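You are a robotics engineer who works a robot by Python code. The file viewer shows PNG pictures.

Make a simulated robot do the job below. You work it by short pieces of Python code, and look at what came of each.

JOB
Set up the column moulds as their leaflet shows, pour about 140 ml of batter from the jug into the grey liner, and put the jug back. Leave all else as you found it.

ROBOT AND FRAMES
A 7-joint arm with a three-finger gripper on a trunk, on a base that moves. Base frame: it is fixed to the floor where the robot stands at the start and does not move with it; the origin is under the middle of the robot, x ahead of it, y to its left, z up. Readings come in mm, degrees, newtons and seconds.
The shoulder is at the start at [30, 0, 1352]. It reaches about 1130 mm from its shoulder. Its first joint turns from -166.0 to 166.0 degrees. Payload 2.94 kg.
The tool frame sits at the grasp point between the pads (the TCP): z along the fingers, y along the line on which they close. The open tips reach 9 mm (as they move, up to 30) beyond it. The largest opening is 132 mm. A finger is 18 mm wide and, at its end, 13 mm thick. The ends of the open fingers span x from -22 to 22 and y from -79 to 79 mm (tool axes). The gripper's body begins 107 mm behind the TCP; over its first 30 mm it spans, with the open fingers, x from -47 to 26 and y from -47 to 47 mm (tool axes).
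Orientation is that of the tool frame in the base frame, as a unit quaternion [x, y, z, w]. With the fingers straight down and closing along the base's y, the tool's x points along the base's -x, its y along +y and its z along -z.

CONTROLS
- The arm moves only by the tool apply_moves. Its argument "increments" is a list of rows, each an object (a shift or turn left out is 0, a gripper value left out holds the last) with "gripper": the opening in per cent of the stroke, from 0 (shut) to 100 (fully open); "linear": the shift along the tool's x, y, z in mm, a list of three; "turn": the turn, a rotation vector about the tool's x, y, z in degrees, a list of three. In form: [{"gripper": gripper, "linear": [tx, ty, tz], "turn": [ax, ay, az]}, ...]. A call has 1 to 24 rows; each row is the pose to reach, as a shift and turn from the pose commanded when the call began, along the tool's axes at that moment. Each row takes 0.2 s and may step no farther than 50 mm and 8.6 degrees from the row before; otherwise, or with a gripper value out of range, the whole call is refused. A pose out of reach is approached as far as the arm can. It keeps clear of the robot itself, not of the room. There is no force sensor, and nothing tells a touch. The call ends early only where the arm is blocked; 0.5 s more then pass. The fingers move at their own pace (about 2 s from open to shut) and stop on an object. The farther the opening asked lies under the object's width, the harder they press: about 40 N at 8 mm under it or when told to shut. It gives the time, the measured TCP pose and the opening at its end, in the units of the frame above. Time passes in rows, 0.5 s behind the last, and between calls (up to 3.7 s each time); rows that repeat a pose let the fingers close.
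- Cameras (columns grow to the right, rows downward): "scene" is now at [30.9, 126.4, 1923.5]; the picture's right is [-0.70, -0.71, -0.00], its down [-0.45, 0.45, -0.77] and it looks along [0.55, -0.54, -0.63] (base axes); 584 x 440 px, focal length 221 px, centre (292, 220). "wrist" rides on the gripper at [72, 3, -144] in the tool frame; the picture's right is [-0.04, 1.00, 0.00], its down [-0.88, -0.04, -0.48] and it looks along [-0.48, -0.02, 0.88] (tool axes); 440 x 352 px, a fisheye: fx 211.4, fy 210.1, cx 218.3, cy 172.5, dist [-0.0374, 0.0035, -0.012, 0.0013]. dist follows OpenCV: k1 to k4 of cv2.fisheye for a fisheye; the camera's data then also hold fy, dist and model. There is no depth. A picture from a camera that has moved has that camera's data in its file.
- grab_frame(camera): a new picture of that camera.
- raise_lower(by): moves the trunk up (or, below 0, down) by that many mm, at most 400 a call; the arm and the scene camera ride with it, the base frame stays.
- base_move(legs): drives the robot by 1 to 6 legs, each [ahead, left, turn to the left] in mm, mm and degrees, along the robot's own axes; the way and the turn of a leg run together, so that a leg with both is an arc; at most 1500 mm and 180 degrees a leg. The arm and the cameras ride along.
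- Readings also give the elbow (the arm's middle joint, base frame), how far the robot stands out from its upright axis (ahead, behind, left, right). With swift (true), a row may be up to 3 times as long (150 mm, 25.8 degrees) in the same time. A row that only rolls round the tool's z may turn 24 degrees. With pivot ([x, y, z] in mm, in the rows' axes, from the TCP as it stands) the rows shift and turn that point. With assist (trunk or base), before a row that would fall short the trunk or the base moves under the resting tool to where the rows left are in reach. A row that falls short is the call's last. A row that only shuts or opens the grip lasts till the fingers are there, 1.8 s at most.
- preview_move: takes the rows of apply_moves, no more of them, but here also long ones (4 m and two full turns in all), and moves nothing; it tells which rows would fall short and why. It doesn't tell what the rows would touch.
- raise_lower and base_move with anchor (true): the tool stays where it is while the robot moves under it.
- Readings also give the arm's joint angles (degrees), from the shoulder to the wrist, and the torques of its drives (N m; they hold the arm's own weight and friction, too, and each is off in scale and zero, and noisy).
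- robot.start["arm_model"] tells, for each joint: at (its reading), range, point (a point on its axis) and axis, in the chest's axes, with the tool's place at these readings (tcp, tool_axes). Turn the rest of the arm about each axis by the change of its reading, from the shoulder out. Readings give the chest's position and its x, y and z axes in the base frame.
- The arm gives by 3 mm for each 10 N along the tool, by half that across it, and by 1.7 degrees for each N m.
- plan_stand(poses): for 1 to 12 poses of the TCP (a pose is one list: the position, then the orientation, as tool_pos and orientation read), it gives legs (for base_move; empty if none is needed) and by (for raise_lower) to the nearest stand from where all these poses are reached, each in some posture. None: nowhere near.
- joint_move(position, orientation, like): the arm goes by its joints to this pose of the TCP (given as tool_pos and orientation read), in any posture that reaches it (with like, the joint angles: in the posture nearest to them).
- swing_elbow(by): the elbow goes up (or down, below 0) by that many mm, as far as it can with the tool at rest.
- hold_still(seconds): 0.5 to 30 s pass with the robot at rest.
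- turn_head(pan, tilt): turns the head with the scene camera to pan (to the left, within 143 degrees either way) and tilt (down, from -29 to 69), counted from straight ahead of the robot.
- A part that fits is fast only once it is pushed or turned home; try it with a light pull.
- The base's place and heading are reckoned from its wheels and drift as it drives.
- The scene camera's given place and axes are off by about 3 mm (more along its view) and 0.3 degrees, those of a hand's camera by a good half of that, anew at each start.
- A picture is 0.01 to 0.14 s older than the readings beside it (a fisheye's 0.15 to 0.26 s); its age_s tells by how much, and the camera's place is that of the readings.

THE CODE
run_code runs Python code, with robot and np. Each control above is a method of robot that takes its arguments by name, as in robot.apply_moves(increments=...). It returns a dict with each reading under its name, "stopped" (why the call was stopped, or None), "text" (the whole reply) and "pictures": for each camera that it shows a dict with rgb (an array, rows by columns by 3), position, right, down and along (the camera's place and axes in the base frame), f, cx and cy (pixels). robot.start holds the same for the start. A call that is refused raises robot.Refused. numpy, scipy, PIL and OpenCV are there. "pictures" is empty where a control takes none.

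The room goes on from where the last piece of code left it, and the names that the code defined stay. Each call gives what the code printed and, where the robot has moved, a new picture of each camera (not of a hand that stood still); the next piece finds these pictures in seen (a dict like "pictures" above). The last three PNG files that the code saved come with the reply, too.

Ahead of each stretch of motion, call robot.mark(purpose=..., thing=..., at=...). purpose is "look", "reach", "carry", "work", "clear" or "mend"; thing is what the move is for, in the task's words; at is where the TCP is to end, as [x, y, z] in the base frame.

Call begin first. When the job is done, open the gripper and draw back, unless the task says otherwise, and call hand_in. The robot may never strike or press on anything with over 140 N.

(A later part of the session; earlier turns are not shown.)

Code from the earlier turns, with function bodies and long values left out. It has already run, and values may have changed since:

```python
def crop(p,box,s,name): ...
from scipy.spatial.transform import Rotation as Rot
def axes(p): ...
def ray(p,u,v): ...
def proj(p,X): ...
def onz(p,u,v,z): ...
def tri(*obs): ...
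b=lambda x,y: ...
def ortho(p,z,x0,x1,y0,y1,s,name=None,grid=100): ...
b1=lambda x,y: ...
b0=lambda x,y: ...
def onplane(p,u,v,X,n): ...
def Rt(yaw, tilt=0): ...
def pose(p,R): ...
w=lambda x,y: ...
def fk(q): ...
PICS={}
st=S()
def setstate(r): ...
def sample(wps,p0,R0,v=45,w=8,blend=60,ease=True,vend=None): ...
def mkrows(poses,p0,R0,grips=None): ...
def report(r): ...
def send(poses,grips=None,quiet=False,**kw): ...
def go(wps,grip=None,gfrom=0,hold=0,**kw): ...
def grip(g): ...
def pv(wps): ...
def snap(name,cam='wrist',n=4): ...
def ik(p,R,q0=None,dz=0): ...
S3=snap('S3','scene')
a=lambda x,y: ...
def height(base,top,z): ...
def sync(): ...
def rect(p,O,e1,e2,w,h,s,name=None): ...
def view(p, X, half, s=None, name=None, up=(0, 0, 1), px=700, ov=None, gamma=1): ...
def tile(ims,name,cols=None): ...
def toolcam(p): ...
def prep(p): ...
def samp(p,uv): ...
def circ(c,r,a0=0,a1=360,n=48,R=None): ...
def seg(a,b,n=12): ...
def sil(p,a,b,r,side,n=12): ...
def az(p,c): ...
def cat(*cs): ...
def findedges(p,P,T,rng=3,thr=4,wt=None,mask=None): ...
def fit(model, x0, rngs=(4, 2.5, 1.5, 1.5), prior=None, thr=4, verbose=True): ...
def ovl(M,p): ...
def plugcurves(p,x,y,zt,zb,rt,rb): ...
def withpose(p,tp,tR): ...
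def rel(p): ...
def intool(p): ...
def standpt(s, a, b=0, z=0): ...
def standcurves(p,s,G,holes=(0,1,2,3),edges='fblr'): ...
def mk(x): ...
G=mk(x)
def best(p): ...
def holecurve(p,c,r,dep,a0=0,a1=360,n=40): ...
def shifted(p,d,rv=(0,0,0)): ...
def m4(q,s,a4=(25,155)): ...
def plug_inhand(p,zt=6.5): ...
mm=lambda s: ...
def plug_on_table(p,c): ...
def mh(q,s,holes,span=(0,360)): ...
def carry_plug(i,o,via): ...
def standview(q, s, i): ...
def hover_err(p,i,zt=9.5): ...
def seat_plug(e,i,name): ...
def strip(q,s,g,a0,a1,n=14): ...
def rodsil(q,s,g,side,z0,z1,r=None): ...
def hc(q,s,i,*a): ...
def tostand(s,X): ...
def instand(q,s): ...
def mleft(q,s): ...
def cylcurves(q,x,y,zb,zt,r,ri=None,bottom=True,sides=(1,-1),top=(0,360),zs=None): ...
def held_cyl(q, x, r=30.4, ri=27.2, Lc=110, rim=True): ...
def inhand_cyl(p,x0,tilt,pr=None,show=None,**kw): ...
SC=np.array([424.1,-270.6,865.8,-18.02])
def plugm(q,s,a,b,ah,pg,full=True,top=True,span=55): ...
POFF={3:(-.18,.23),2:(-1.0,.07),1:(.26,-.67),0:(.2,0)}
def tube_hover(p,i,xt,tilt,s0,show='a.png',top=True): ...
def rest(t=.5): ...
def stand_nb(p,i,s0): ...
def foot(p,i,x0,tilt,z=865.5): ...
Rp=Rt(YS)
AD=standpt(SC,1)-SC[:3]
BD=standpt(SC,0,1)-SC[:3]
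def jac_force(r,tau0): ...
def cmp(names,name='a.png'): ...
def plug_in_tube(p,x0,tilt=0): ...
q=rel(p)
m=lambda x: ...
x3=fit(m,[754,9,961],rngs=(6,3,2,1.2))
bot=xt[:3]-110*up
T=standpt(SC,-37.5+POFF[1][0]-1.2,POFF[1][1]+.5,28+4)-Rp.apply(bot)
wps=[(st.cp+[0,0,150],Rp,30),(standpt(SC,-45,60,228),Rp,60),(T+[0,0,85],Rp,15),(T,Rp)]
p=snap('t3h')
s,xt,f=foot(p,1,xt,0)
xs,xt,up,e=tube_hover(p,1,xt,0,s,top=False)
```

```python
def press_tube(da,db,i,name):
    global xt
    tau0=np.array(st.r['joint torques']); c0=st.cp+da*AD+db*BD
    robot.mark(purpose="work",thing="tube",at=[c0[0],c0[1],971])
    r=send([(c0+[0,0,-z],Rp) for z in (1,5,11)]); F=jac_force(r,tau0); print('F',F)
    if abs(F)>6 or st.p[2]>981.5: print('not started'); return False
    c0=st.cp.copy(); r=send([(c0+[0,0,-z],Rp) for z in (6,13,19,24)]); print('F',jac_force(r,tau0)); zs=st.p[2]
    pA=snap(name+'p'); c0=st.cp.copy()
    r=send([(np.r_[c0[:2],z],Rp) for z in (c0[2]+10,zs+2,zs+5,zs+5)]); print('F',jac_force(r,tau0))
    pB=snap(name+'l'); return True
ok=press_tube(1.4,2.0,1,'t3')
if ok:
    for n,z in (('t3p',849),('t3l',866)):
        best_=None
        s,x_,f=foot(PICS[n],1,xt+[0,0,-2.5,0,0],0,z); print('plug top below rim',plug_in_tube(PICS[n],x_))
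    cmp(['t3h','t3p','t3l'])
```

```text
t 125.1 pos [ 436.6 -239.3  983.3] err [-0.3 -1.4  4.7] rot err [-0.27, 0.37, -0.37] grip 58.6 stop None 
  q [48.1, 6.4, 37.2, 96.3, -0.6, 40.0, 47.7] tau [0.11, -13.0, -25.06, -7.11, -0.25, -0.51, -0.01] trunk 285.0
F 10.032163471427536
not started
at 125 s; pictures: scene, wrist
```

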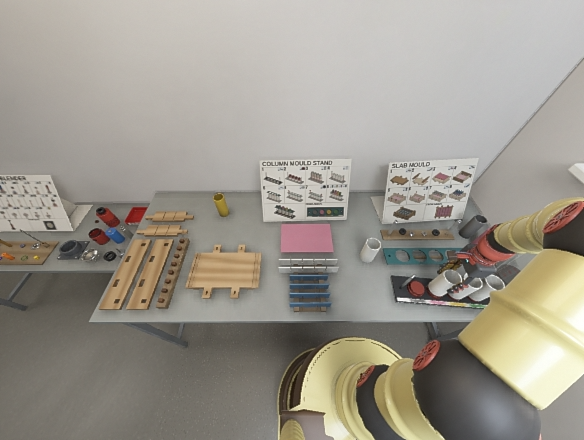

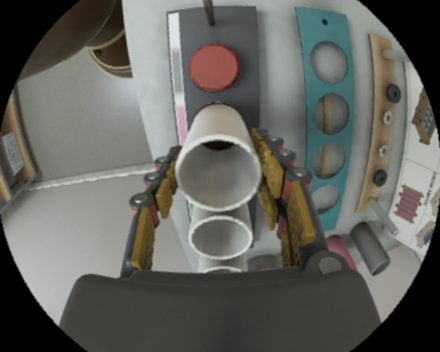

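```python
p=snap('t3h2'); s,xt,f=foot(p,1,xt,0,860)
xs,xt,up,e=tube_hover(p,1,xt,0,s,top=False)
```

```text
fit [423.09, -273.32, 859.43, -18.03] sd [0.2, 0.16, 0.51, 0.09] n 60 / 76 med 0.16
fit [0.98, -0.15, -18.11, -0.05, 0.8] sd [0.13, 0.11, 0.26, 0.1, 0.09] n 76 / 76 med 0.16
tube foot rel. seat [-2.34, 1.68, 27.32] lean [0.07, -0.48]
fit [423.14, -273.47, 859.55, -18.02] sd [0.24, 0.14, 0.49, 0.11] n 90 / 108 med 0.31
fit [0.98, -0.14, -18.11, -0.04, 0.81] sd [0.13, 0.1, 0.26, 0.1, 0.09] n 76 / 76 med 0.16
to go [-3.01, -1.89, -4.78] axis lean deg [0.07, -0.48]
at 125 s; pictures: a.png
```

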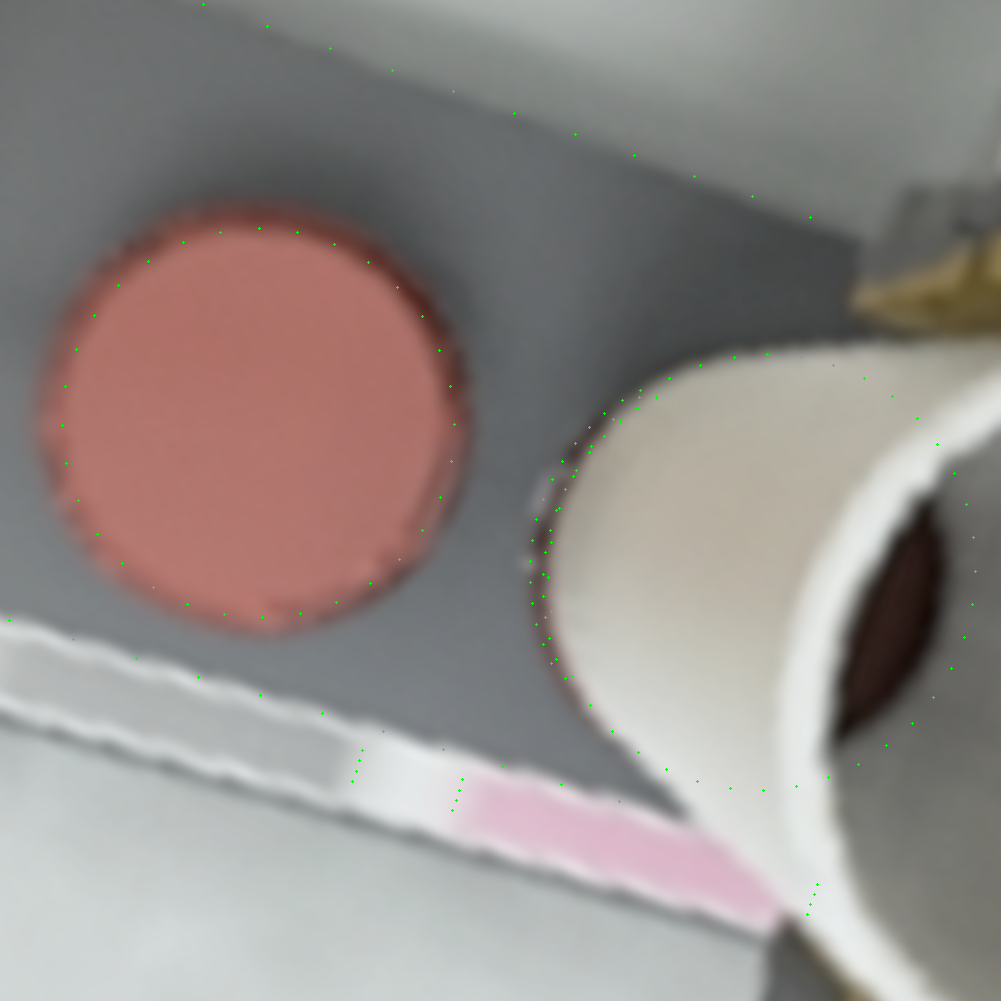

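```python
robot.mark(purpose="mend",thing="tube",at=[436,-237,971])
c0=st.cp+.45*AD-.75*BD
r=send([(st.cp+[0,0,3.5],Rp),(c0+[0,0,3.5],Rp),(c0+[0,0,3],Rp),(c0+[0,0,0],Rp)]); print('F',jac_force(r,np.array([-0.14,-17.22,-31.54,-8.92,-0.17,-0.05,-0.04])))
p=snap('t3h3'); s,xt,f=foot(p,1,xt,0,862)
```

```text
t 126.4 pos [ 434.5 -240.   984.9] err [-1.5 -1.9  6.3] rot err [0.19, 0.71, -0.62] grip 58.6 stop None 
  q [48.1, 6.7, 37.1, 95.9, -0.6, 40.5, 47.7] tau [0.64, -13.27, -25.3, -7.16, -0.37, -0.94, -0.12] trunk 285.0
F 9.558289142067142
fit [422.12, -271.9, 859.19, -18.05] sd [0.21, 0.19, 0.54, 0.09] n 61 / 76 med 0.17
fit [1.07, -0.07, -18.07, -0.02, 0.71] sd [0.14, 0.12, 0.26, 0.11, 0.1] n 76 / 76 med 0.18
tube foot rel. seat [-1.27, 1.77, 27.53] lean [0.35, -0.81]
at 126 s; pictures: scene, wrist
```

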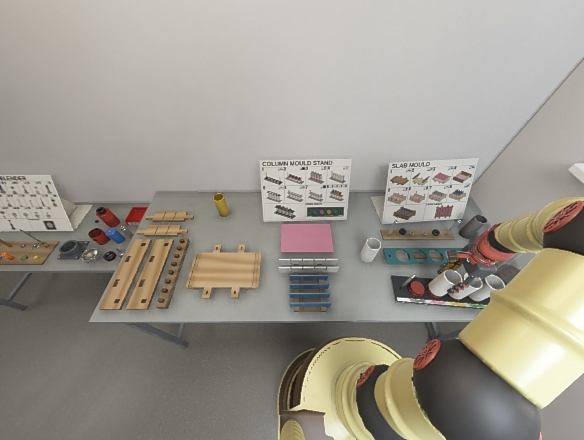

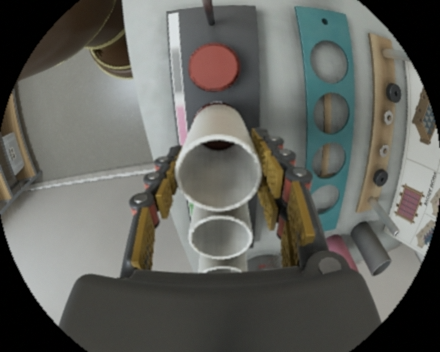

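```python
c0=st.cp+[0,0,8.5]
r=send([(c0,Rp),(c0+.2*AD-1.6*BD,Rp),(c0+.2*AD-1.6*BD,Rp)])
p=snap('t3h4'); s,xt,f=foot(p,1,xt,0,865)
```

```text
t 127.4 pos [ 431.7 -239.9  987.2] err [-2.7 -2.1  0.1] rot err [0.09, 0.07, -0.21] grip 58.6 stop None 
  q [48.5, 5.8, 37.1, 96.8, -0.2, 40.1, 46.9] tau [-0.57, -17.26, -31.74, -9.07, -0.15, 0.05, -0.09] trunk 285.0
fit [424.73, -270.8, 864.07, -18.0] sd [0.21, 0.18, 0.71, 0.09] n 59 / 76 med 0.28
fit [1.04, -0.07, -18.03, -0.02, 0.79] sd [0.14, 0.12, 0.25, 0.11, 0.09] n 74 / 76 med 0.16
tube foot rel. seat [0.6, -1.19, 31.11] lean [-0.13, -0.79]
at 127 s; pictures: scene, wrist
```

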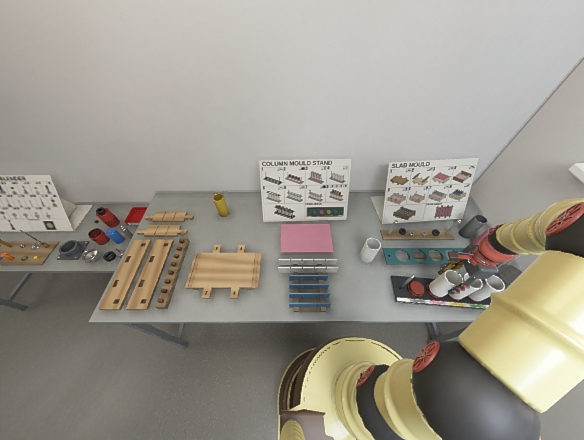

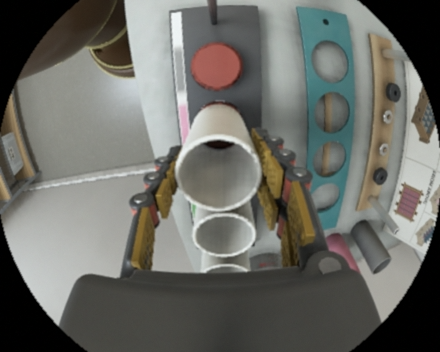

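```python
def radtan():
    d=st.cp[:2]-(np.array(st.r['chest position'])[:2]+30*np.array(st.r['chest axes'][0][:2])); d/=np.linalg.norm(d)
    return np.r_[d,0],np.r_[d[1],-d[0],0]
RD,TD=radtan(); c0=st.cp+1.15*RD-1.7*TD
r=send([(c0-1.0*TD+[0,0,-.5],Rp),(c0+[0,0,-2],Rp),(c0+[0,0,-5],Rp),(c0+[0,0,-8.5],Rp)]); print('F',jac_force(r,np.array([-0.14,-17.22,-31.54,-8.92,-0.17,-0.05,-0.04])))
p=snap('t3h5'); s,xt,f=foot(p,1,xt,0,862)
```

```text
t 128.4 pos [ 434.2 -241.1  981.5] err [-2.3 -3.1  2.9] rot err [-0.15, 0.6, -0.37] grip 58.6 stop None 
  q [48.1, 6.5, 37.3, 96.2, -0.9, 39.9, 47.9] tau [-0.82, -15.65, -27.62, -7.25, 0.18, -0.26, -0.04] trunk 285.0
F 5.504605456211648
fit [423.15, -271.46, 859.07, -18.04] sd [0.2, 0.17, 0.61, 0.09] n 57 / 76 med 0.2
fit [1.07, -0.08, -18.06, 0.02, 0.73] sd [0.14, 0.11, 0.25, 0.11, 0.1] n 75 / 76 med 0.17
tube foot rel. seat [-0.22, 1.46, 27.63] lean [0.38, -0.44]
at 128 s; pictures: scene, wrist
```

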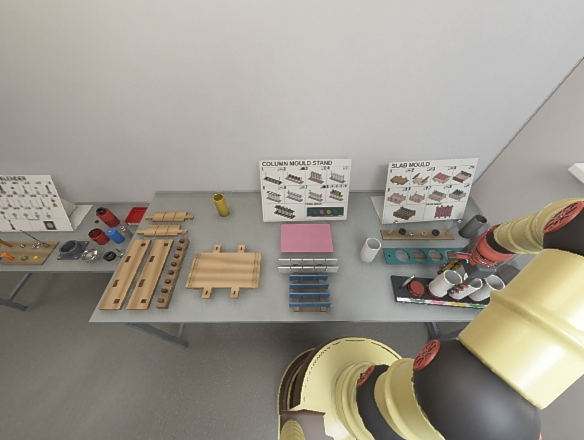

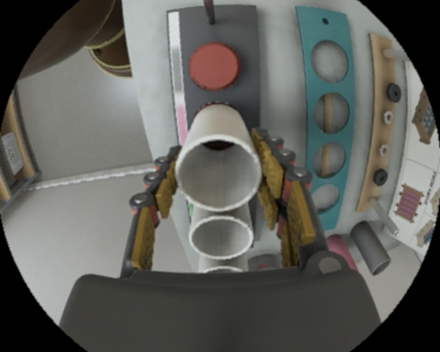

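```python
c0=st.cp.copy(); d=-.2*AD-BD
r=send([(c0+d*k+[0,0,.5],Rp) for k in (1,2,2.8,2.8)]); print('F',jac_force(r,np.array([-0.14,-17.22,-31.54,-8.92,-0.17,-0.05,-0.04])))
p=snap('t3h6'); s,xt,f=foot(p,1,xt,0,862)
```

```text
t 129.4 pos [ 431.7 -239.4  979.1] err [-2.3 -2.8 -0. ] rot err [-0.13, 0.19, -0.21] grip 58.6 stop None 
  q [48.5, 6.2, 37.6, 96.8, -0.2, 39.2, 46.9] tau [-0.45, -17.56, -31.12, -8.05, -0.19, -0.02, 0.12] trunk 285.0
F 0.5016647332389867
fit [423.24, -270.78, 864.11, -18.0] sd [0.21, 0.16, 0.62, 0.09] n 61 / 76 med 0.25
fit [1.19, -0.13, -18.06, -0.03, 0.53] sd [0.14, 0.1, 0.25, 0.1, 0.1] n 74 / 76 med 0.13
tube foot rel. seat [-0.18, -0.53, 23.09] lean [-0.04, -0.32]
at 129 s; pictures: scene, wrist
```

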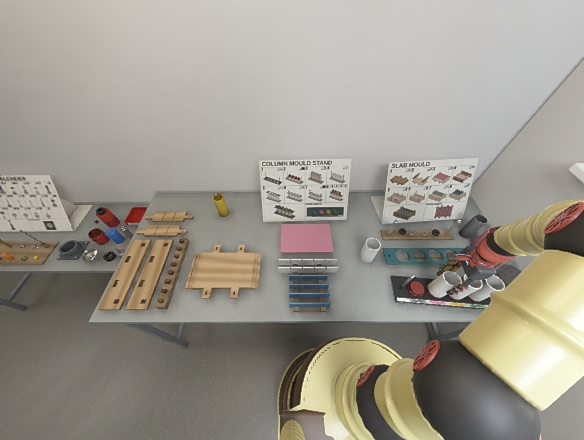

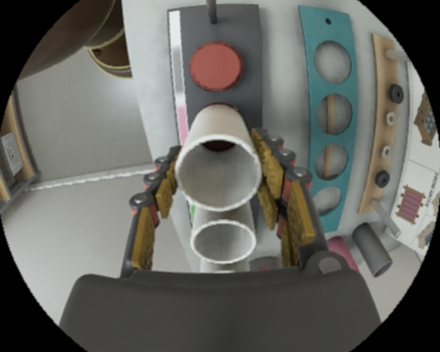

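```python
def press_home(name,i):
    global xt
    tau0=np.array(st.r['joint torques']); c0=st.cp.copy()
    robot.mark(purpose="work",thing="tube",at=[c0[0],c0[1],971])
    r=send([(c0+[0,0,-z],Rp) for z in (6,13,19,24)]); print('F',jac_force(r,tau0)); zs=st.p[2]
    pA=snap(name+'p'); c0=st.cp.copy()
    r=send([(np.r_[c0[:2],z],Rp) for z in (c0[2]+10,zs+2,zs+4.5,zs+4.5)]); print('F',jac_force(r,tau0))
    pB=snap(name+'l')
    for n,z in ((name+'p',849),(name+'l',866)):
        s,x_,f=foot(PICS[n],i,xt+[0,0,-1.5,0,0],0,z); xt=x_+[0,0,1.,0,0]; print('plug top below rim',plug_in_tube(PICS[n],x_))
    cmp([name+'h',name+'p',name+'l'])
press_home('t3',1)
```

```text
t 130.4 pos [ 432.  -240.9  971.1] err [-2.  -4.3 16. ] rot err [-0.03, -0.16, -0.37] grip 58.6 stop None 
  q [48.5, 7.7, 37.8, 95.7, 0.1, 38.7, 46.6] tau [-1.82, -5.71, -10.74, -1.96, 0.26, -1.31, 0.15] trunk 285.0
F 30.525795094857415
t 131.4 pos [ 432.4 -237.6  973.8] err [-1.6 -1.  -1.8] rot err [-0.44, -0.18, -0.28] grip 58.6 stop None 
  q [48.5, 6.2, 37.9, 97.0, -0.1, 38.3, 46.9] tau [-0.02, -17.88, -31.18, -7.87, -0.15, 0.45, -0.05] trunk 285.0
F -0.24113183370342184
fit [423.68, -269.98, 845.72, -18.0] sd [0.2, 0.2, 0.68, 0.09] n 56 / 76 med 0.28
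fit [1.14, 0.01, -18.19, 0.13, 0.57] sd [0.14, 0.11, 0.27, 0.1, 0.1] n 73 / 76 med 0.14
tube foot rel. seat [0.29, -0.5, 17.61] lean [-0.19, -0.57]
fit [1.13, 0.04, -18.17, 0.15, 0.58] sd [0.14, 0.11, 0.27, 0.1, 0.1] n 73 / 76 med 0.15
fit [101.79] sd [0.34] n 14 / 14 med 0.12
plug top below rim 101.78721184717683
fit [423.08, -270.69, 864.89, -18.01] sd [0.2, 0.18, 0.62, 0.09] n 55 / 76 med 0.26
fit [1.09, 0.18, -18.4, 0.39, 0.7] sd [0.13, 0.1, 0.28, 0.1, 0.09] n 73 / 76 med 0.08
tube foot rel. seat [-0.06, -0.33, 19.1] lean [0.05, -0.33]
fit [1.12, 0.18, -18.48, 0.4, 0.71] sd [0.13, 0.1, 0.28, 0.1, 0.09] n 73 / 76 med 0.1
fit [101.65] sd [0.34] n 14 / 14 med 0.11
plug top below rim 101.64879278507387
at 131 s; pictures: scene, wrist, a.png
```

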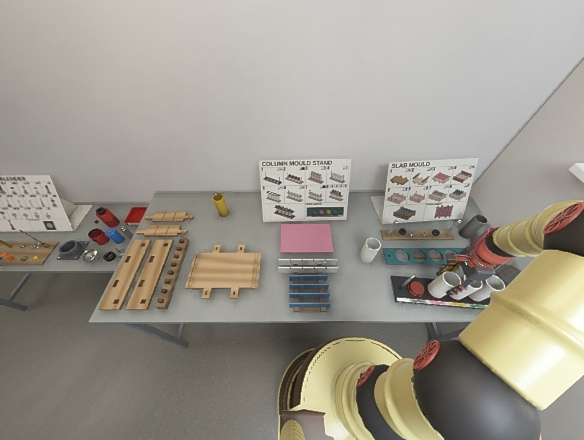

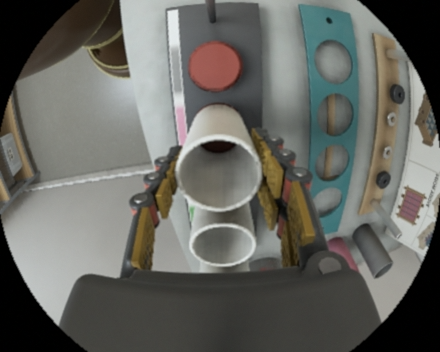

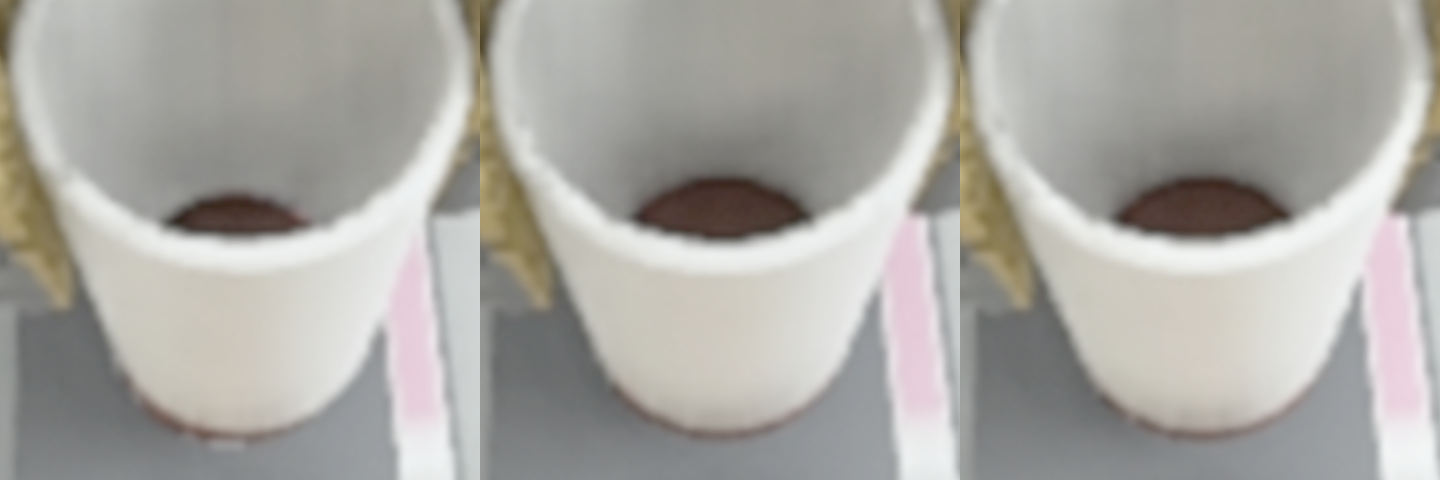

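```python
send([(st.cp+[0,0,-4],Rp)],quiet=True)
robot.mark(purpose="clear",thing="tube",at=[434,-237,1040])
grip(64); p=snap('t3rel')
q=rel(PICS['t3g']); x4=fit(lambda x:cylcurves(q,x[0],x[1],x[2]-113,x[2],30.4,27.2,sides=(1,)),[649,-50,962],rngs=(4,3,2,1.2),prior=lambda x:[(x[2]-962)/.5])
robot.mark(purpose="reach",thing="tube",at=[649,-50,943])
go([(st.cp+[0,0,80],Rp,25),([560,-160,1052],Rp,80),([649,-50,1040],Rp,25),([649,-50,1005],Rp)],grip=66,v=48,w=8.4)
p=snap('t4'); q=rel(p)
m=lambda x:cylcurves(q,x[0],x[1],x[2]-113,x[2],30.4,27.2)
x4=fit(m,[649,-50,961],rngs=(6,3,2,1.2))
view(q,[x4[0],x4[1],915],80,ov=ovl(m(x4),q),name='a.png');
```

```text
t 133.1 pos [ 430.6 -237.5  971.2] err [-3.4 -0.9 -0.4] rot err [0.12, 0.23, -0.37] grip 84.8 stop None 
  q [48.5, 6.8, 37.9, 96.7, -0.1, 38.7, 46.9] tau [-0.81, -17.67, -31.59, -8.21, -0.17, 0.03, 0.01] trunk 285.0
fit [643.65, -48.4, 961.71] sd [0.42, 0.36, 0.38] n 45 / 64 med 0.33
t 135.6 pos [ 646.5  -50.  1003.6] err [-2.5  0.  -1.4] rot err [-0.16, 0.03, 0.04] grip 86.9 stop None 
  q [16.3, 6.5, 35.3, 95.0, -0.2, 42.9, 78.7] tau [-0.12, -17.23, -31.74, -8.44, -0.13, -0.17, -0.01] trunk 285.0
fit [645.75, -51.33, 957.63] sd [0.15, 0.19, 0.51] n 69 / 74 med 0.24
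at 136 s; pictures: scene, wrist, a.png
```

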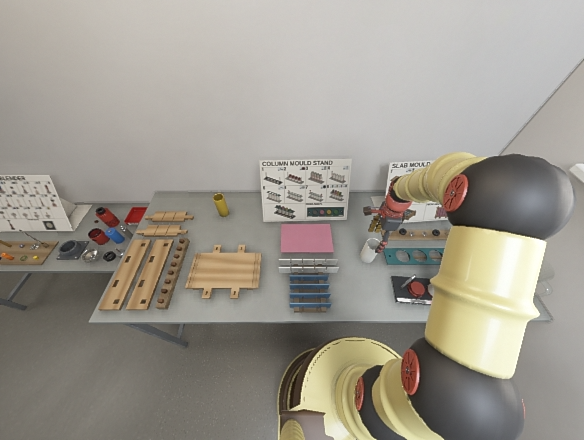

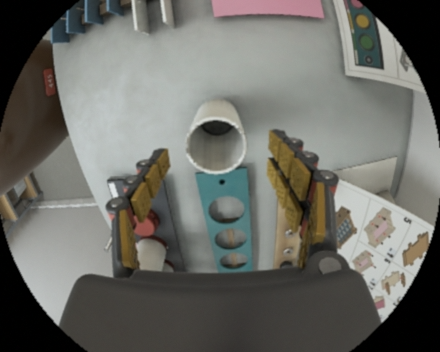

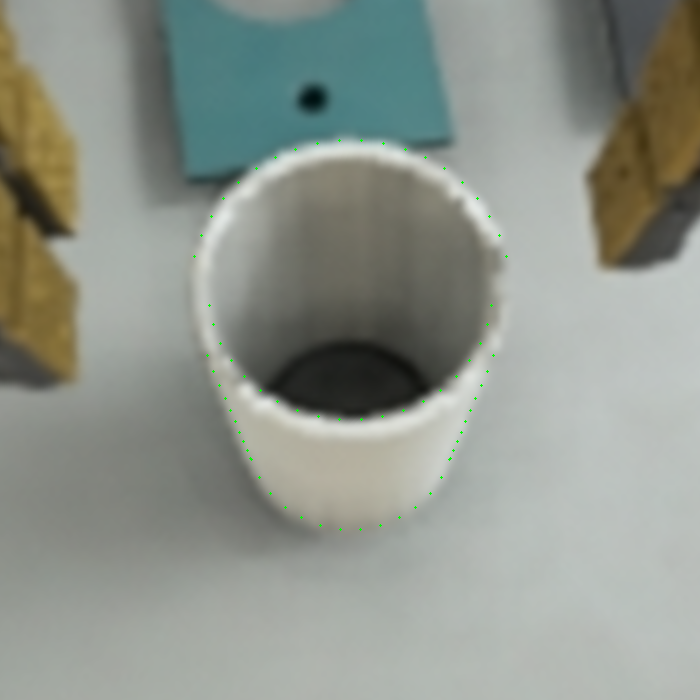

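```python
go([([x4[0],x4[1],980],Rp,15),([x4[0],x4[1],943],Rp)],v=30); grip(36)
xt,up=inhand_cyl(snap('t4g'),[0,0,-18,0,0],0)
robot.mark(purpose="carry",thing="tube",at=[459,-164,985])
bot=xt[:3]-110*up; S1=np.array([424.3,-271.3,865.5,-18.02])
T=standpt(S1,-112.5-.5,0,27.5+2.5)-Rp.apply(bot); print(T)
wps=[(st.cp+[0,0,68],Rp,30),(T+100*BD+[0,0,25],Rp,40),(T+[0,0,20],Rp,12),(T+[0,0,4],Rp)]
poses=sample(wps,st.cp,st.cR,v=42)+[(T+[0,0,1],Rp),(T,Rp)]
send(poses)
p=snap('t4h'); s,xt,f=foot(p,0,xt,0)
view(rel(p),standpt(s,-140,0,20),80,ov=[circ(standpt(s,-112.5,0,0),31)[0],seg(standpt(s,-G['L'],-35),standpt(s,-G['L'],50))[0]],up=(1,0,0),name='a.png',gamma=.7,px=900);
```

```text
t 136.7 pos [643.5 -52.4 940.6] err [-2.2 -1.1 -2.4] rot err [-0.09, -0.07, 0.04] grip 86.9 stop None 
  q [16.8, 10.9, 38.6, 94.2, 0.0, 36.1, 78.1] tau [-1.01, -18.19, -30.6, -7.98, -0.21, -0.11, -0.01] trunk 285.0
t 138.8 pos [643.4 -52.8 940.9] err [-2.3 -1.5 -2.1] rot err [-0.07, 0.09, 0.04] grip 59.4 stop None 
  q [16.9, 10.9, 38.5, 94.1, 0.0, 36.1, 78.0] tau [-0.13, -17.92, -29.57, -6.62, -0.2, 0.07, -0.02] trunk 285.0
fit [2.88, -0.33, -18.71, -0.06, 0.6] sd [0.13, 0.11, 0.24, 0.11, 0.12] n 71 / 76 med 0.17
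[ 458.2 -167.7  986.8]
t 142.1 pos [ 454.3 -169.8  985.7] err [-3.9 -2.1 -1.1] rot err [-0.07, 0.09, 0.04] grip 59.4 stop None 
  q [42.0, 0.2, 38.5, 103.9, 0.0, 37.2, 52.9] tau [-0.44, -15.79, -30.03, -7.98, -0.18, -0.08, 0.15] trunk 285.0
fit [424.53, -272.4, 863.99, -18.05] sd [0.27, 0.16, 0.67, 0.09] n 46 / 50 med 0.13
fit [3.01, -0.28, -19.01, -0.1, 0.76] sd [0.13, 0.1, 0.24, 0.1, 0.1] n 75 / 76 med 0.09
tube foot rel. seat [-1.8, -0.48, 31.81] lean [-0.31, -0.61]
at 142 s; pictures: scene, wrist, a.png
```

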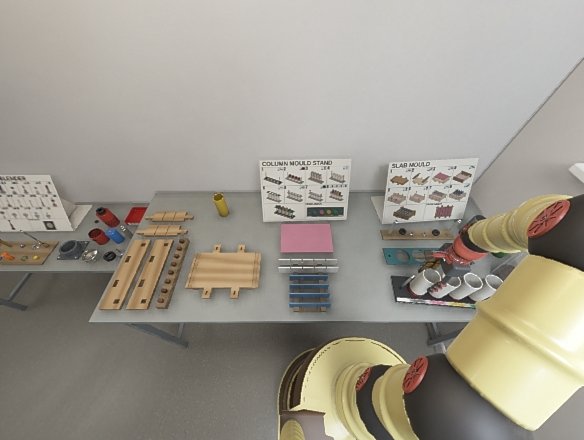

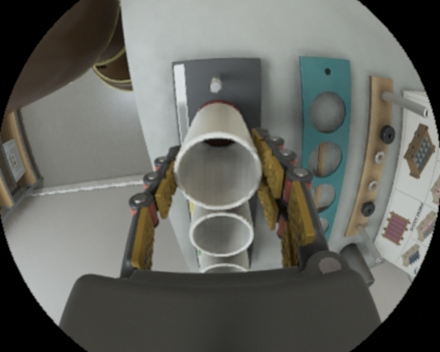

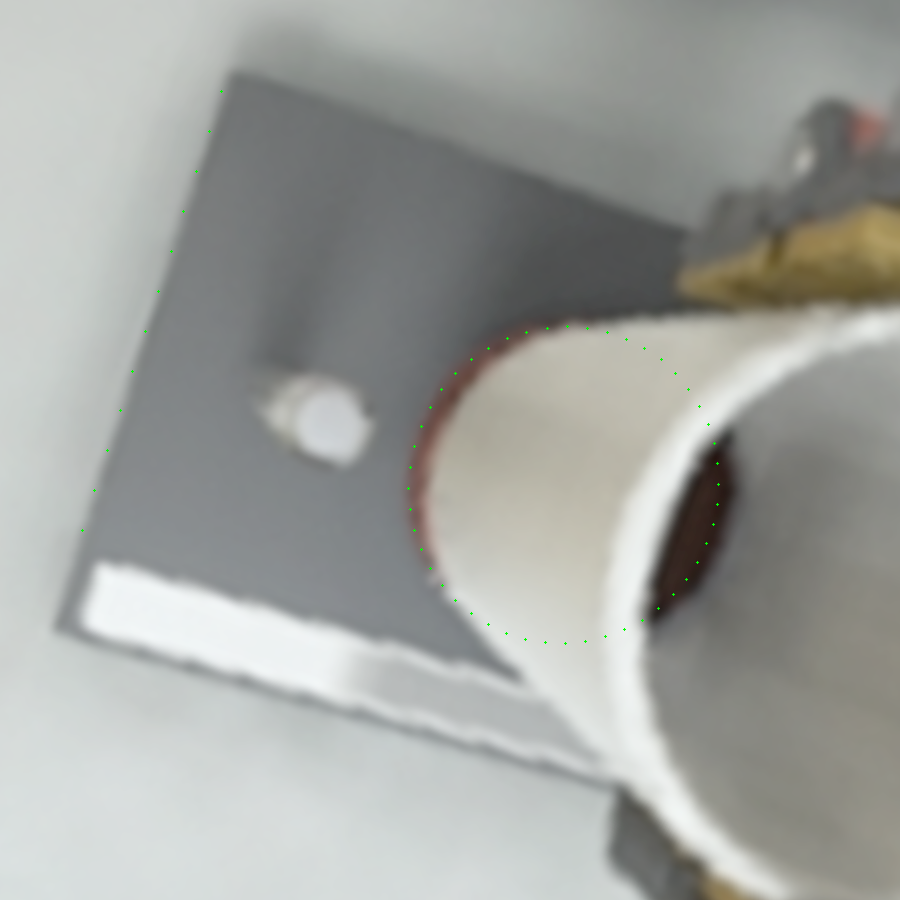

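```python
tau0=np.array(st.r['joint torques']); c0=st.cp+.7*AD+.2*BD
robot.mark(purpose="work",thing="tube",at=[c0[0],c0[1],971])
r=send([(c0+[0,0,-z],Rp) for z in (1.5,5,8.5)]); F=jac_force(r,tau0); print('F',F)
p=snap('t4h2'); s,xt,f=foot(p,0,xt,0,862)
if F<3 and f[2]<26: press_home('t4',0)
```

```text
t 143.0 pos [ 455.1 -169.6  976.4] err [-3.1 -1.1 -1.9] rot err [-0.07, 0.09, 0.04] grip 59.4 stop None 
  q [41.9, 0.8, 39.1, 103.7, 0.0, 36.1, 53.0] tau [-0.08, -15.93, -30.34, -7.61, -0.07, -0.01, -0.04] trunk 285.0
F -0.2063025508855168
fit [425.18, -267.85, 862.79, -18.02] sd [0.27, 0.28, 0.6, 0.09] n 34 / 50 med 0.12
fit [3.03, -0.3, -18.94, -0.11, 0.61] sd [0.13, 0.1, 0.25, 0.1, 0.09] n 76 / 76 med 0.16
tube foot rel. seat [3.79, 0.45, 24.43] lean [-0.19, -0.44]
t 144.3 pos [ 455.8 -170.1  965.4] err [-2.4 -1.6 11.1] rot err [-0.11, 0.35, 0.36] grip 59.3 stop None 
  q [41.7, 2.7, 39.6, 102.6, -0.3, 35.3, 53.2] tau [-1.11, -7.62, -16.6, -4.21, 0.25, -1.4, 0.17] trunk 285.0
F 22.313369700136235
t 145.3 pos [ 457.5 -170.8  968.6] err [-0.7 -2.3 -1.3] rot err [-0.29, 0.21, -0.05] grip 59.3 stop None 
  q [41.7, 1.7, 39.5, 103.4, -0.4, 35.3, 53.6] tau [-0.18, -15.89, -29.93, -7.95, 0.05, -0.07, -0.04] trunk 285.0
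F 0.22699205895272417
fit [422.82, -273.37, 851.22, -18.06] sd [0.27, 0.17, 0.59, 0.09] n 48 / 50 med 0.15
fit [1.97, 0.03, -23.45, 0.21, 0.85] sd [0.13, 0.11, 0.24, 0.1, 0.1] n 72 / 76 med 0.17
tube foot rel. seat [-1.59, 0.34, 16.52] lean [0.22, -0.81]
fit [1.98, 0.05, -23.44, 0.22, 0.84] sd [0.13, 0.11, 0.24, 0.1, 0.1] n 72 / 76 med 0.17
fit [101.53] sd [0.34] n 14 / 14 med 0.12
plug top below rim 101.5276676945861
fit [423.21, -271.39, 866.59, -18.02] sd [0.33, 0.5, 0.58, 0.09] n 30 / 50 med 0.12
fit [1.93, 0.05, -25.0, 0.13, 0.76] sd [0.13, 0.12, 0.23, 0.1, 0.09] n 73 / 76 med 0.08
tube foot rel. seat [0.86, 1.12, 18.3] lean [0.05, -0.5]
fit [1.93, 0.05, -25.0, 0.13, 0.76] sd [0.13, 0.12, 0.23, 0.1, 0.09] n 73 / 76 med 0.08
fit [101.92] sd [0.32] n 14 / 14 med 0.06
plug top below rim 101.92314841719177
at 145 s; pictures: scene, wrist, a.png
```

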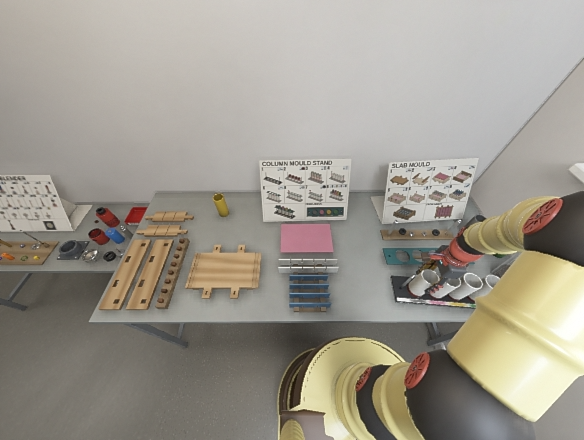

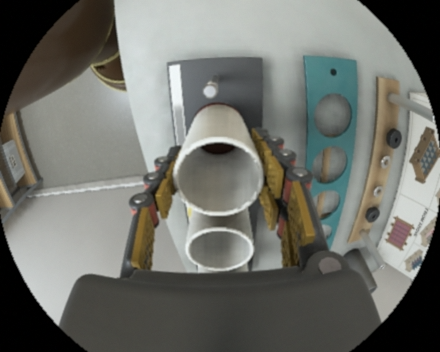

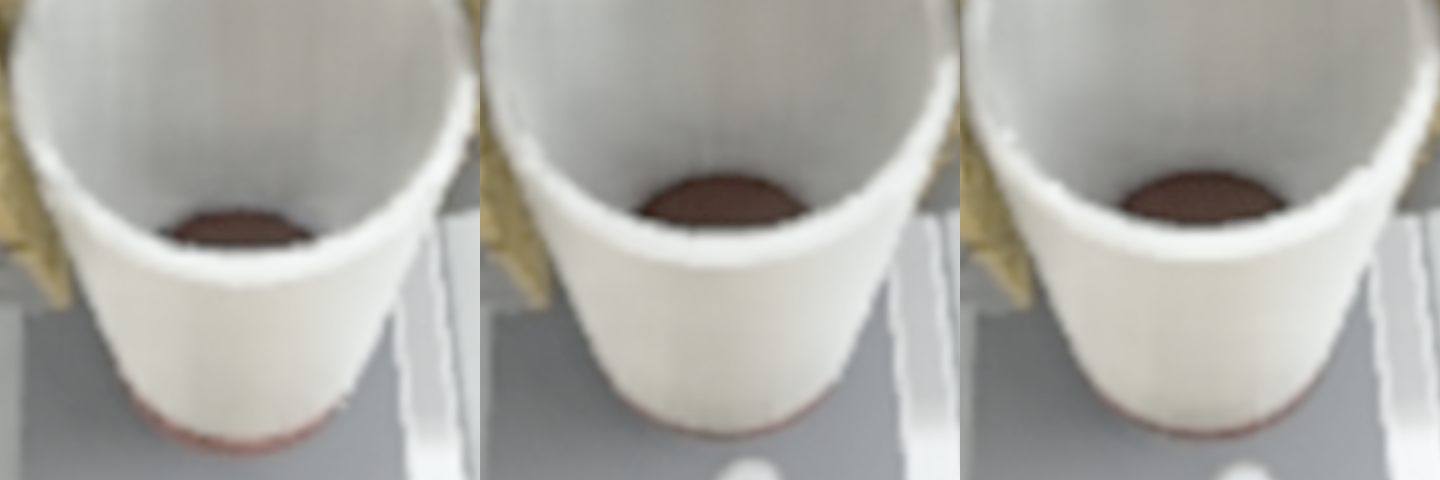

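```python
send([(st.cp+[0,0,-4.5],Rp)],quiet=True)
robot.mark(purpose="clear",thing="tube",at=[458,-168,1040])
grip(64); p=snap('t4rel',n=8)
bp={n:best(PICS[n]) for n in PICS if 'dist' in PICS[n]}
tile([view(bp['t4rel'],[730,-200,910],75),view(bp['t4rel'],[705,-330,880],110),view(bp['t1rel'],[672,-470,910],75),view(bp['h2d'],[700,-340,880],110)],'a.png',2)
```

```text
t 147.1 pos [ 456.7 -170.   965.2] err [-1.5 -1.5 -0.2] rot err [-0.13, 0.19, -0.05] grip 84.4 stop None 
  q [41.7, 2.1, 39.7, 103.1, -0.1, 35.0, 53.4] tau [-0.45, -15.37, -29.52, -8.01, -0.1, -0.16, 0.03] trunk 285.0
at 147 s; pictures: scene, wrist, a.png
```

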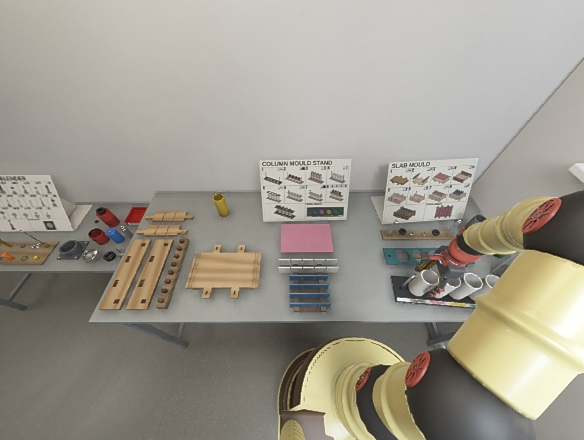

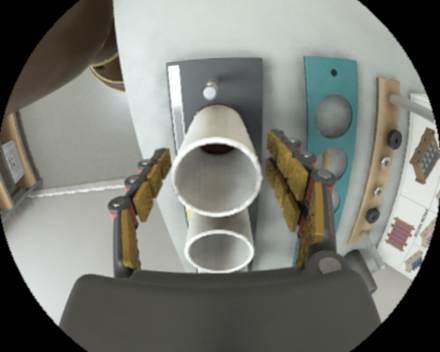

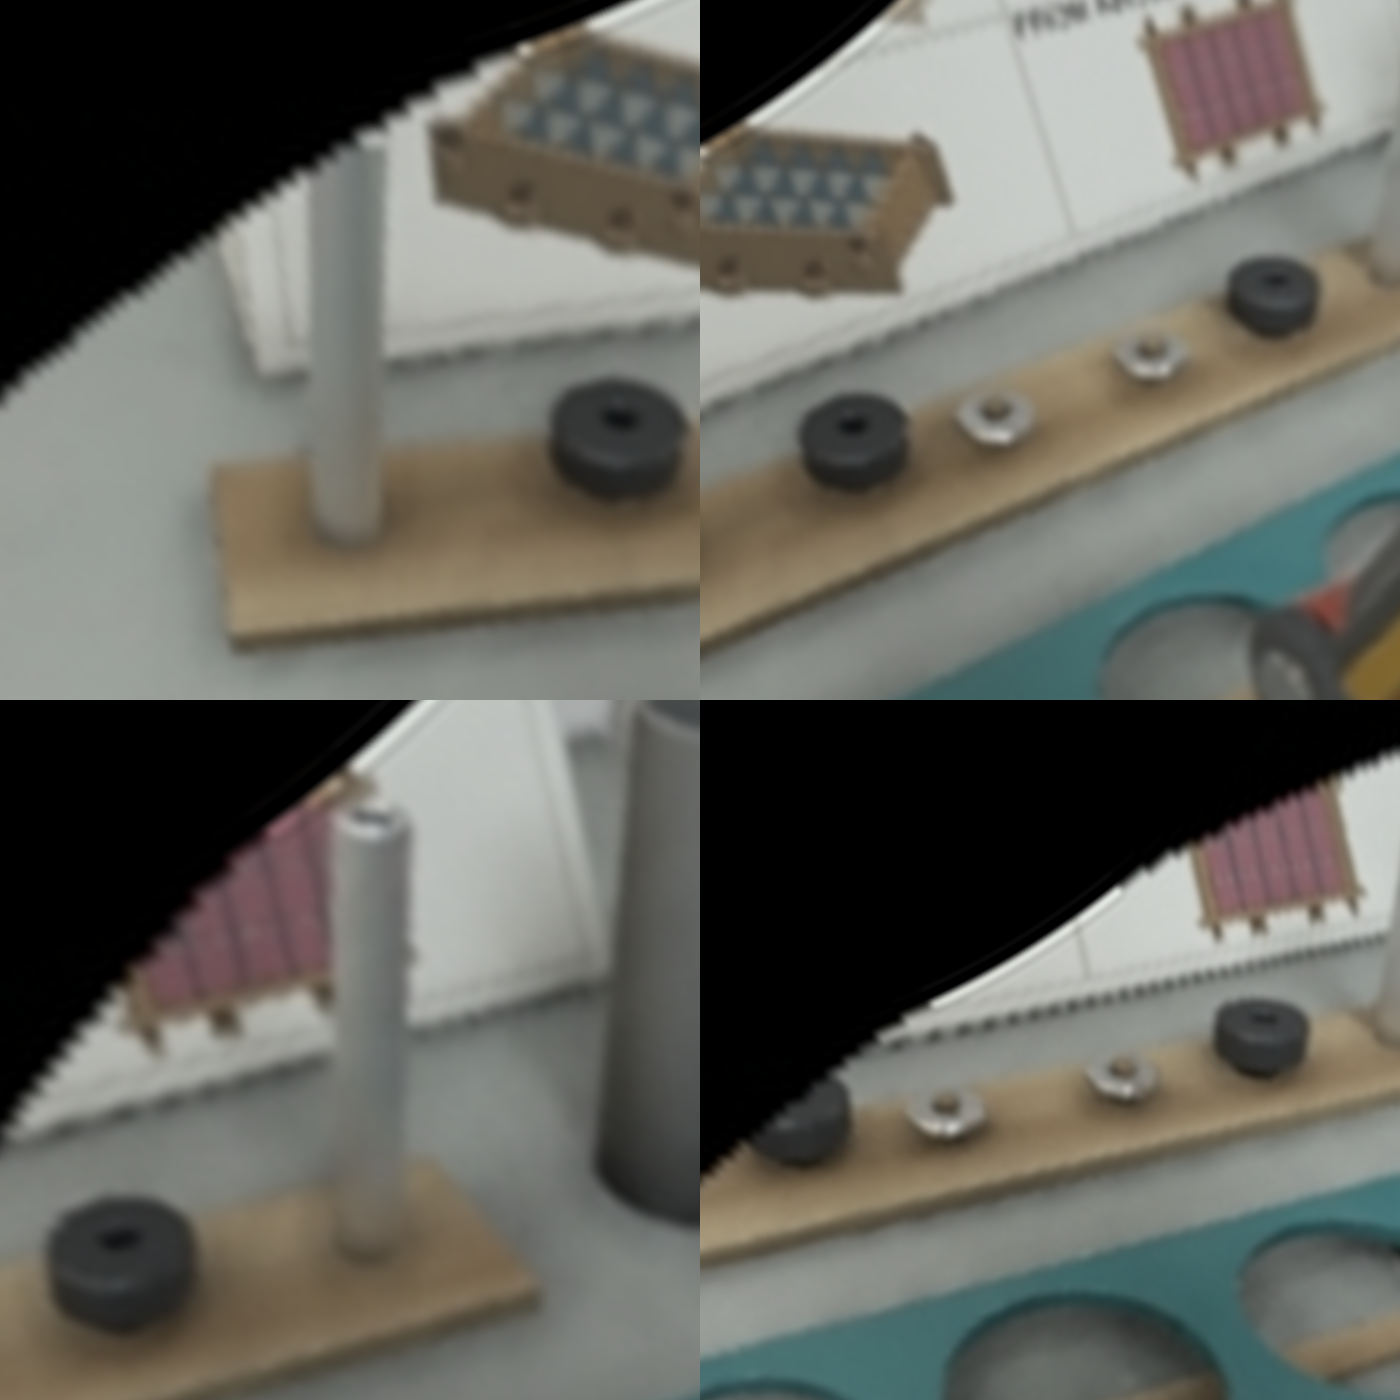

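```python
def vpx(p,X,half,u,v,px=700,up=(0,0,1)):
    o=np.array(p['position'],float); X=np.array(X,float); d=(X-o)/np.linalg.norm(X-o)
    e1=np.cross(d,up); e1/=np.linalg.norm(e1); e2=np.cross(e1,d); s=px/(2*half)
    return (p,*proj(p,X+e1*(u/s-half)+e2*(half-v/s)))
A=lambda u,v:vpx(bp['t4rel'],[730,-200,910],75,u,v); B=lambda u,v:vpx(bp['t4rel'],[705,-330,880],110,u-700,v)
C=lambda u,v:vpx(bp['t1rel'],[672,-470,910],75,u,v-700); D=lambda u,v:vpx(bp['h2d'],[700,-340,880],110,u-700,v-700)
E_=lambda u,v:vpx(PICS['w1'],[730,-240,890],90,u,v); F_=lambda u,v:vpx(PICS['w1'],[680,-440,890],90,u-700,v)
a=lambda x,y:(S3,330+x/5.5,190+y/5.5)
pc=lambda x,y:(bp['pc'],x/3-.5,y/3-.5)
TR={}
for n,ob in dict(sLtop=(E_(167,127),pc(1216,672),a(362,173)),sRtop=(F_(1195,89),C(371,822),a(708,174)),sLbase=(E_(194,436),A(347,528),a(320,245)),sRbase=(F_(1176,405),C(368,1243),a(640,240)),
   kL=(E_(447,408),B(852,427),pc(1106,657)),kR=(F_(979,426),B(1275,280),C(121,1240),D(1265,1019)),wL=(E_(609,481),B(996,410),D(946,1105),pc(1075,703)),wR=(F_(793,519),B(1152,349),D(1123,1066),pc(1048,765))).items():
    X,er=tri(*ob); TR[n]=X; print(n,X,er)
```

```text
sLtop [ 729.6 -198.3  963. ] [array([ 0.1, -0.2]), array([-0.4,  0.1]), array([-0. , -0.2])]
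sRtop [ 664.2 -469.3  965.5] [array([ 0.5, -0.6]), array([0. , 0.1]), array([ 0.3, -0.3])]
sLbase [ 727.4 -198.2  860.7] [array([-0. ,  0.1]), array([-0., -0.]), array([-0.,  0.])]
sRbase [ 667.9 -473.2  860.1] [array([0.2, 0.6]), array([-0. ,  0.6]), array([-0.1,  0.3])]
kL [ 724.3 -265.6  873.4] [array([-0.2, -0.1]), array([-0.6, -0.6]), array([0.6, 0.5])]
kR [ 681.3 -416.7  876.8] [array([0.3, 0.4]), array([-0.1, -0.1]), array([-0.3, -0.2]), array([-0.1,  0.4])]
wL [ 706.8 -306.5  866.8] [array([0.1, 0.8]), array([-0.2, -0.9]), array([-0.7,  0.1]), array([-0.2,  0.6])]
wR [ 691.8 -365.   868.6] [array([0.6, 0.7]), array([-0.2,  0. ]), array([-0.9,  0.4]), array([0.1, 0.2])]
at 147 s; pictures: none, as the robot has not moved
```

```python
robot.mark(purpose="reach",thing="spacer sleeve",at=[730,-197,960])
c=np.array([730,-197.])
go([(st.cp+[0,0,85],Rp,25),([c[0],c[1],1052],Rp,35),([c[0],c[1],1008],Rp)],grip=28,gfrom=3,v=45,hold=1)
p=snap('sL',n=8); crop(p,(130,60,310,280),5,'a.png')
```

```text
t 149.6 pos [ 728.3 -198.9 1007.2] err [-1.7 -1.9 -0.8] rot err [0.13, -0.19, -0.12] grip 36.8 stop None 
  q [24.1, 27.2, 26.4, 71.8, 0.2, 54.3, 70.9] tau [-0.09, -23.61, -34.77, -10.58, -0.09, -0.07, 0.01] trunk 285.0
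at 150 s; pictures: scene, wrist, a.png
```

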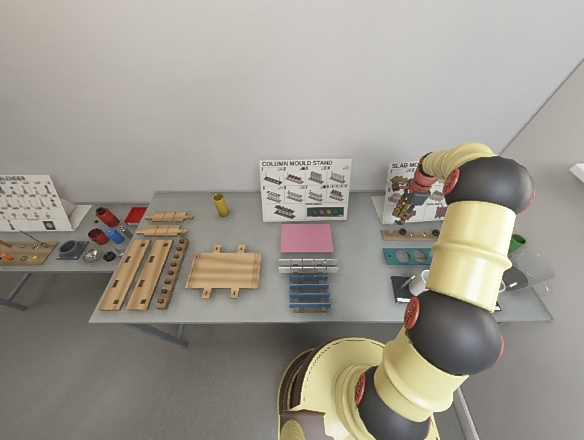

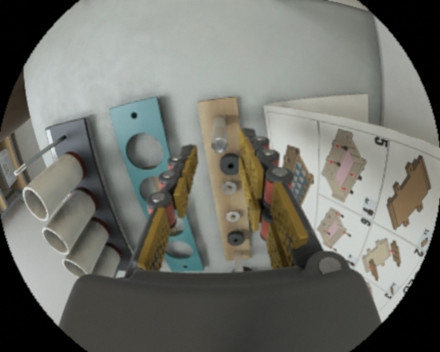

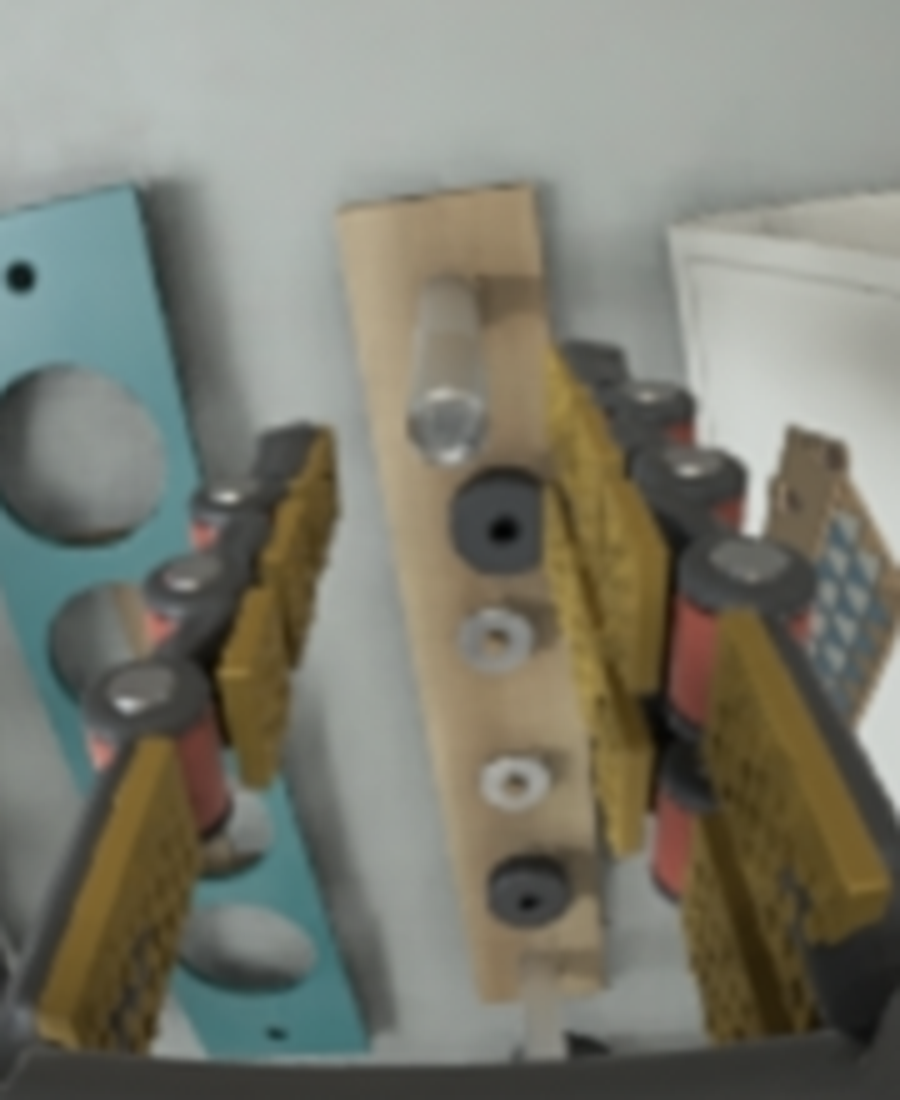

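```python
q=rel(p); X=onz(q,130+448/5-.5,60+423/5-.5,965); print(X, onz(q,130+447/5-.5,60+305/5-.5,861))
m=lambda x:[(q,circ([x[0],x[1],965],x[2],n=24))]+[(q,sil(q,[x[0],x[1],870],[x[0],x[1],950],x[2],sd,10)) for sd in (1,-1)]
x=fit(m,[X[0],X[1],7.6],rngs=(2,1.5,1))
view(q,[x[0],x[1],930],30,ov=ovl(m(x),q),name='b.png');
if np.hypot(*(x[:2]-X[:2]))<1.5:
    c=(x[:2]+X[:2])/2
    go([([c[0],c[1],992],Rp,8),([c[0],c[1],962],Rp)],v=20); grip(0)
    p=snap('sLg',n=8); crop(p,(150,80,290,260),6,'a.png')
```

```text
[ 731.6 -195.4  965. ] [ 730.8 -198.1  861. ]
fit [731.5, -195.71, 7.76] sd [0.13, 0.17, 0.11] n 32 / 44 med 0.19
t 150.9 pos [ 729.1 -198.6  961.7] err [-2.5 -3.1 -0.3] rot err [0.04, -0.25, -0.12] grip 36.8 stop None 
  q [24.1, 29.8, 28.1, 71.6, 0.2, 50.2, 70.8] tau [-0.08, -24.79, -35.13, -9.42, -0.17, -0.16, 0.02] trunk 285.0
t 152.2 pos [ 729.3 -198.6  961.7] err [-2.3 -3.1 -0.3] rot err [0.13, -0.19, -0.12] grip 15.1 stop None 
  q [24.1, 29.8, 28.1, 71.5, 0.2, 50.3, 70.8] tau [-0.87, -24.54, -35.3, -9.97, -0.16, -0.11, -0.09] trunk 285.0
at 152 s; pictures: scene, wrist, b.png, a.png
```

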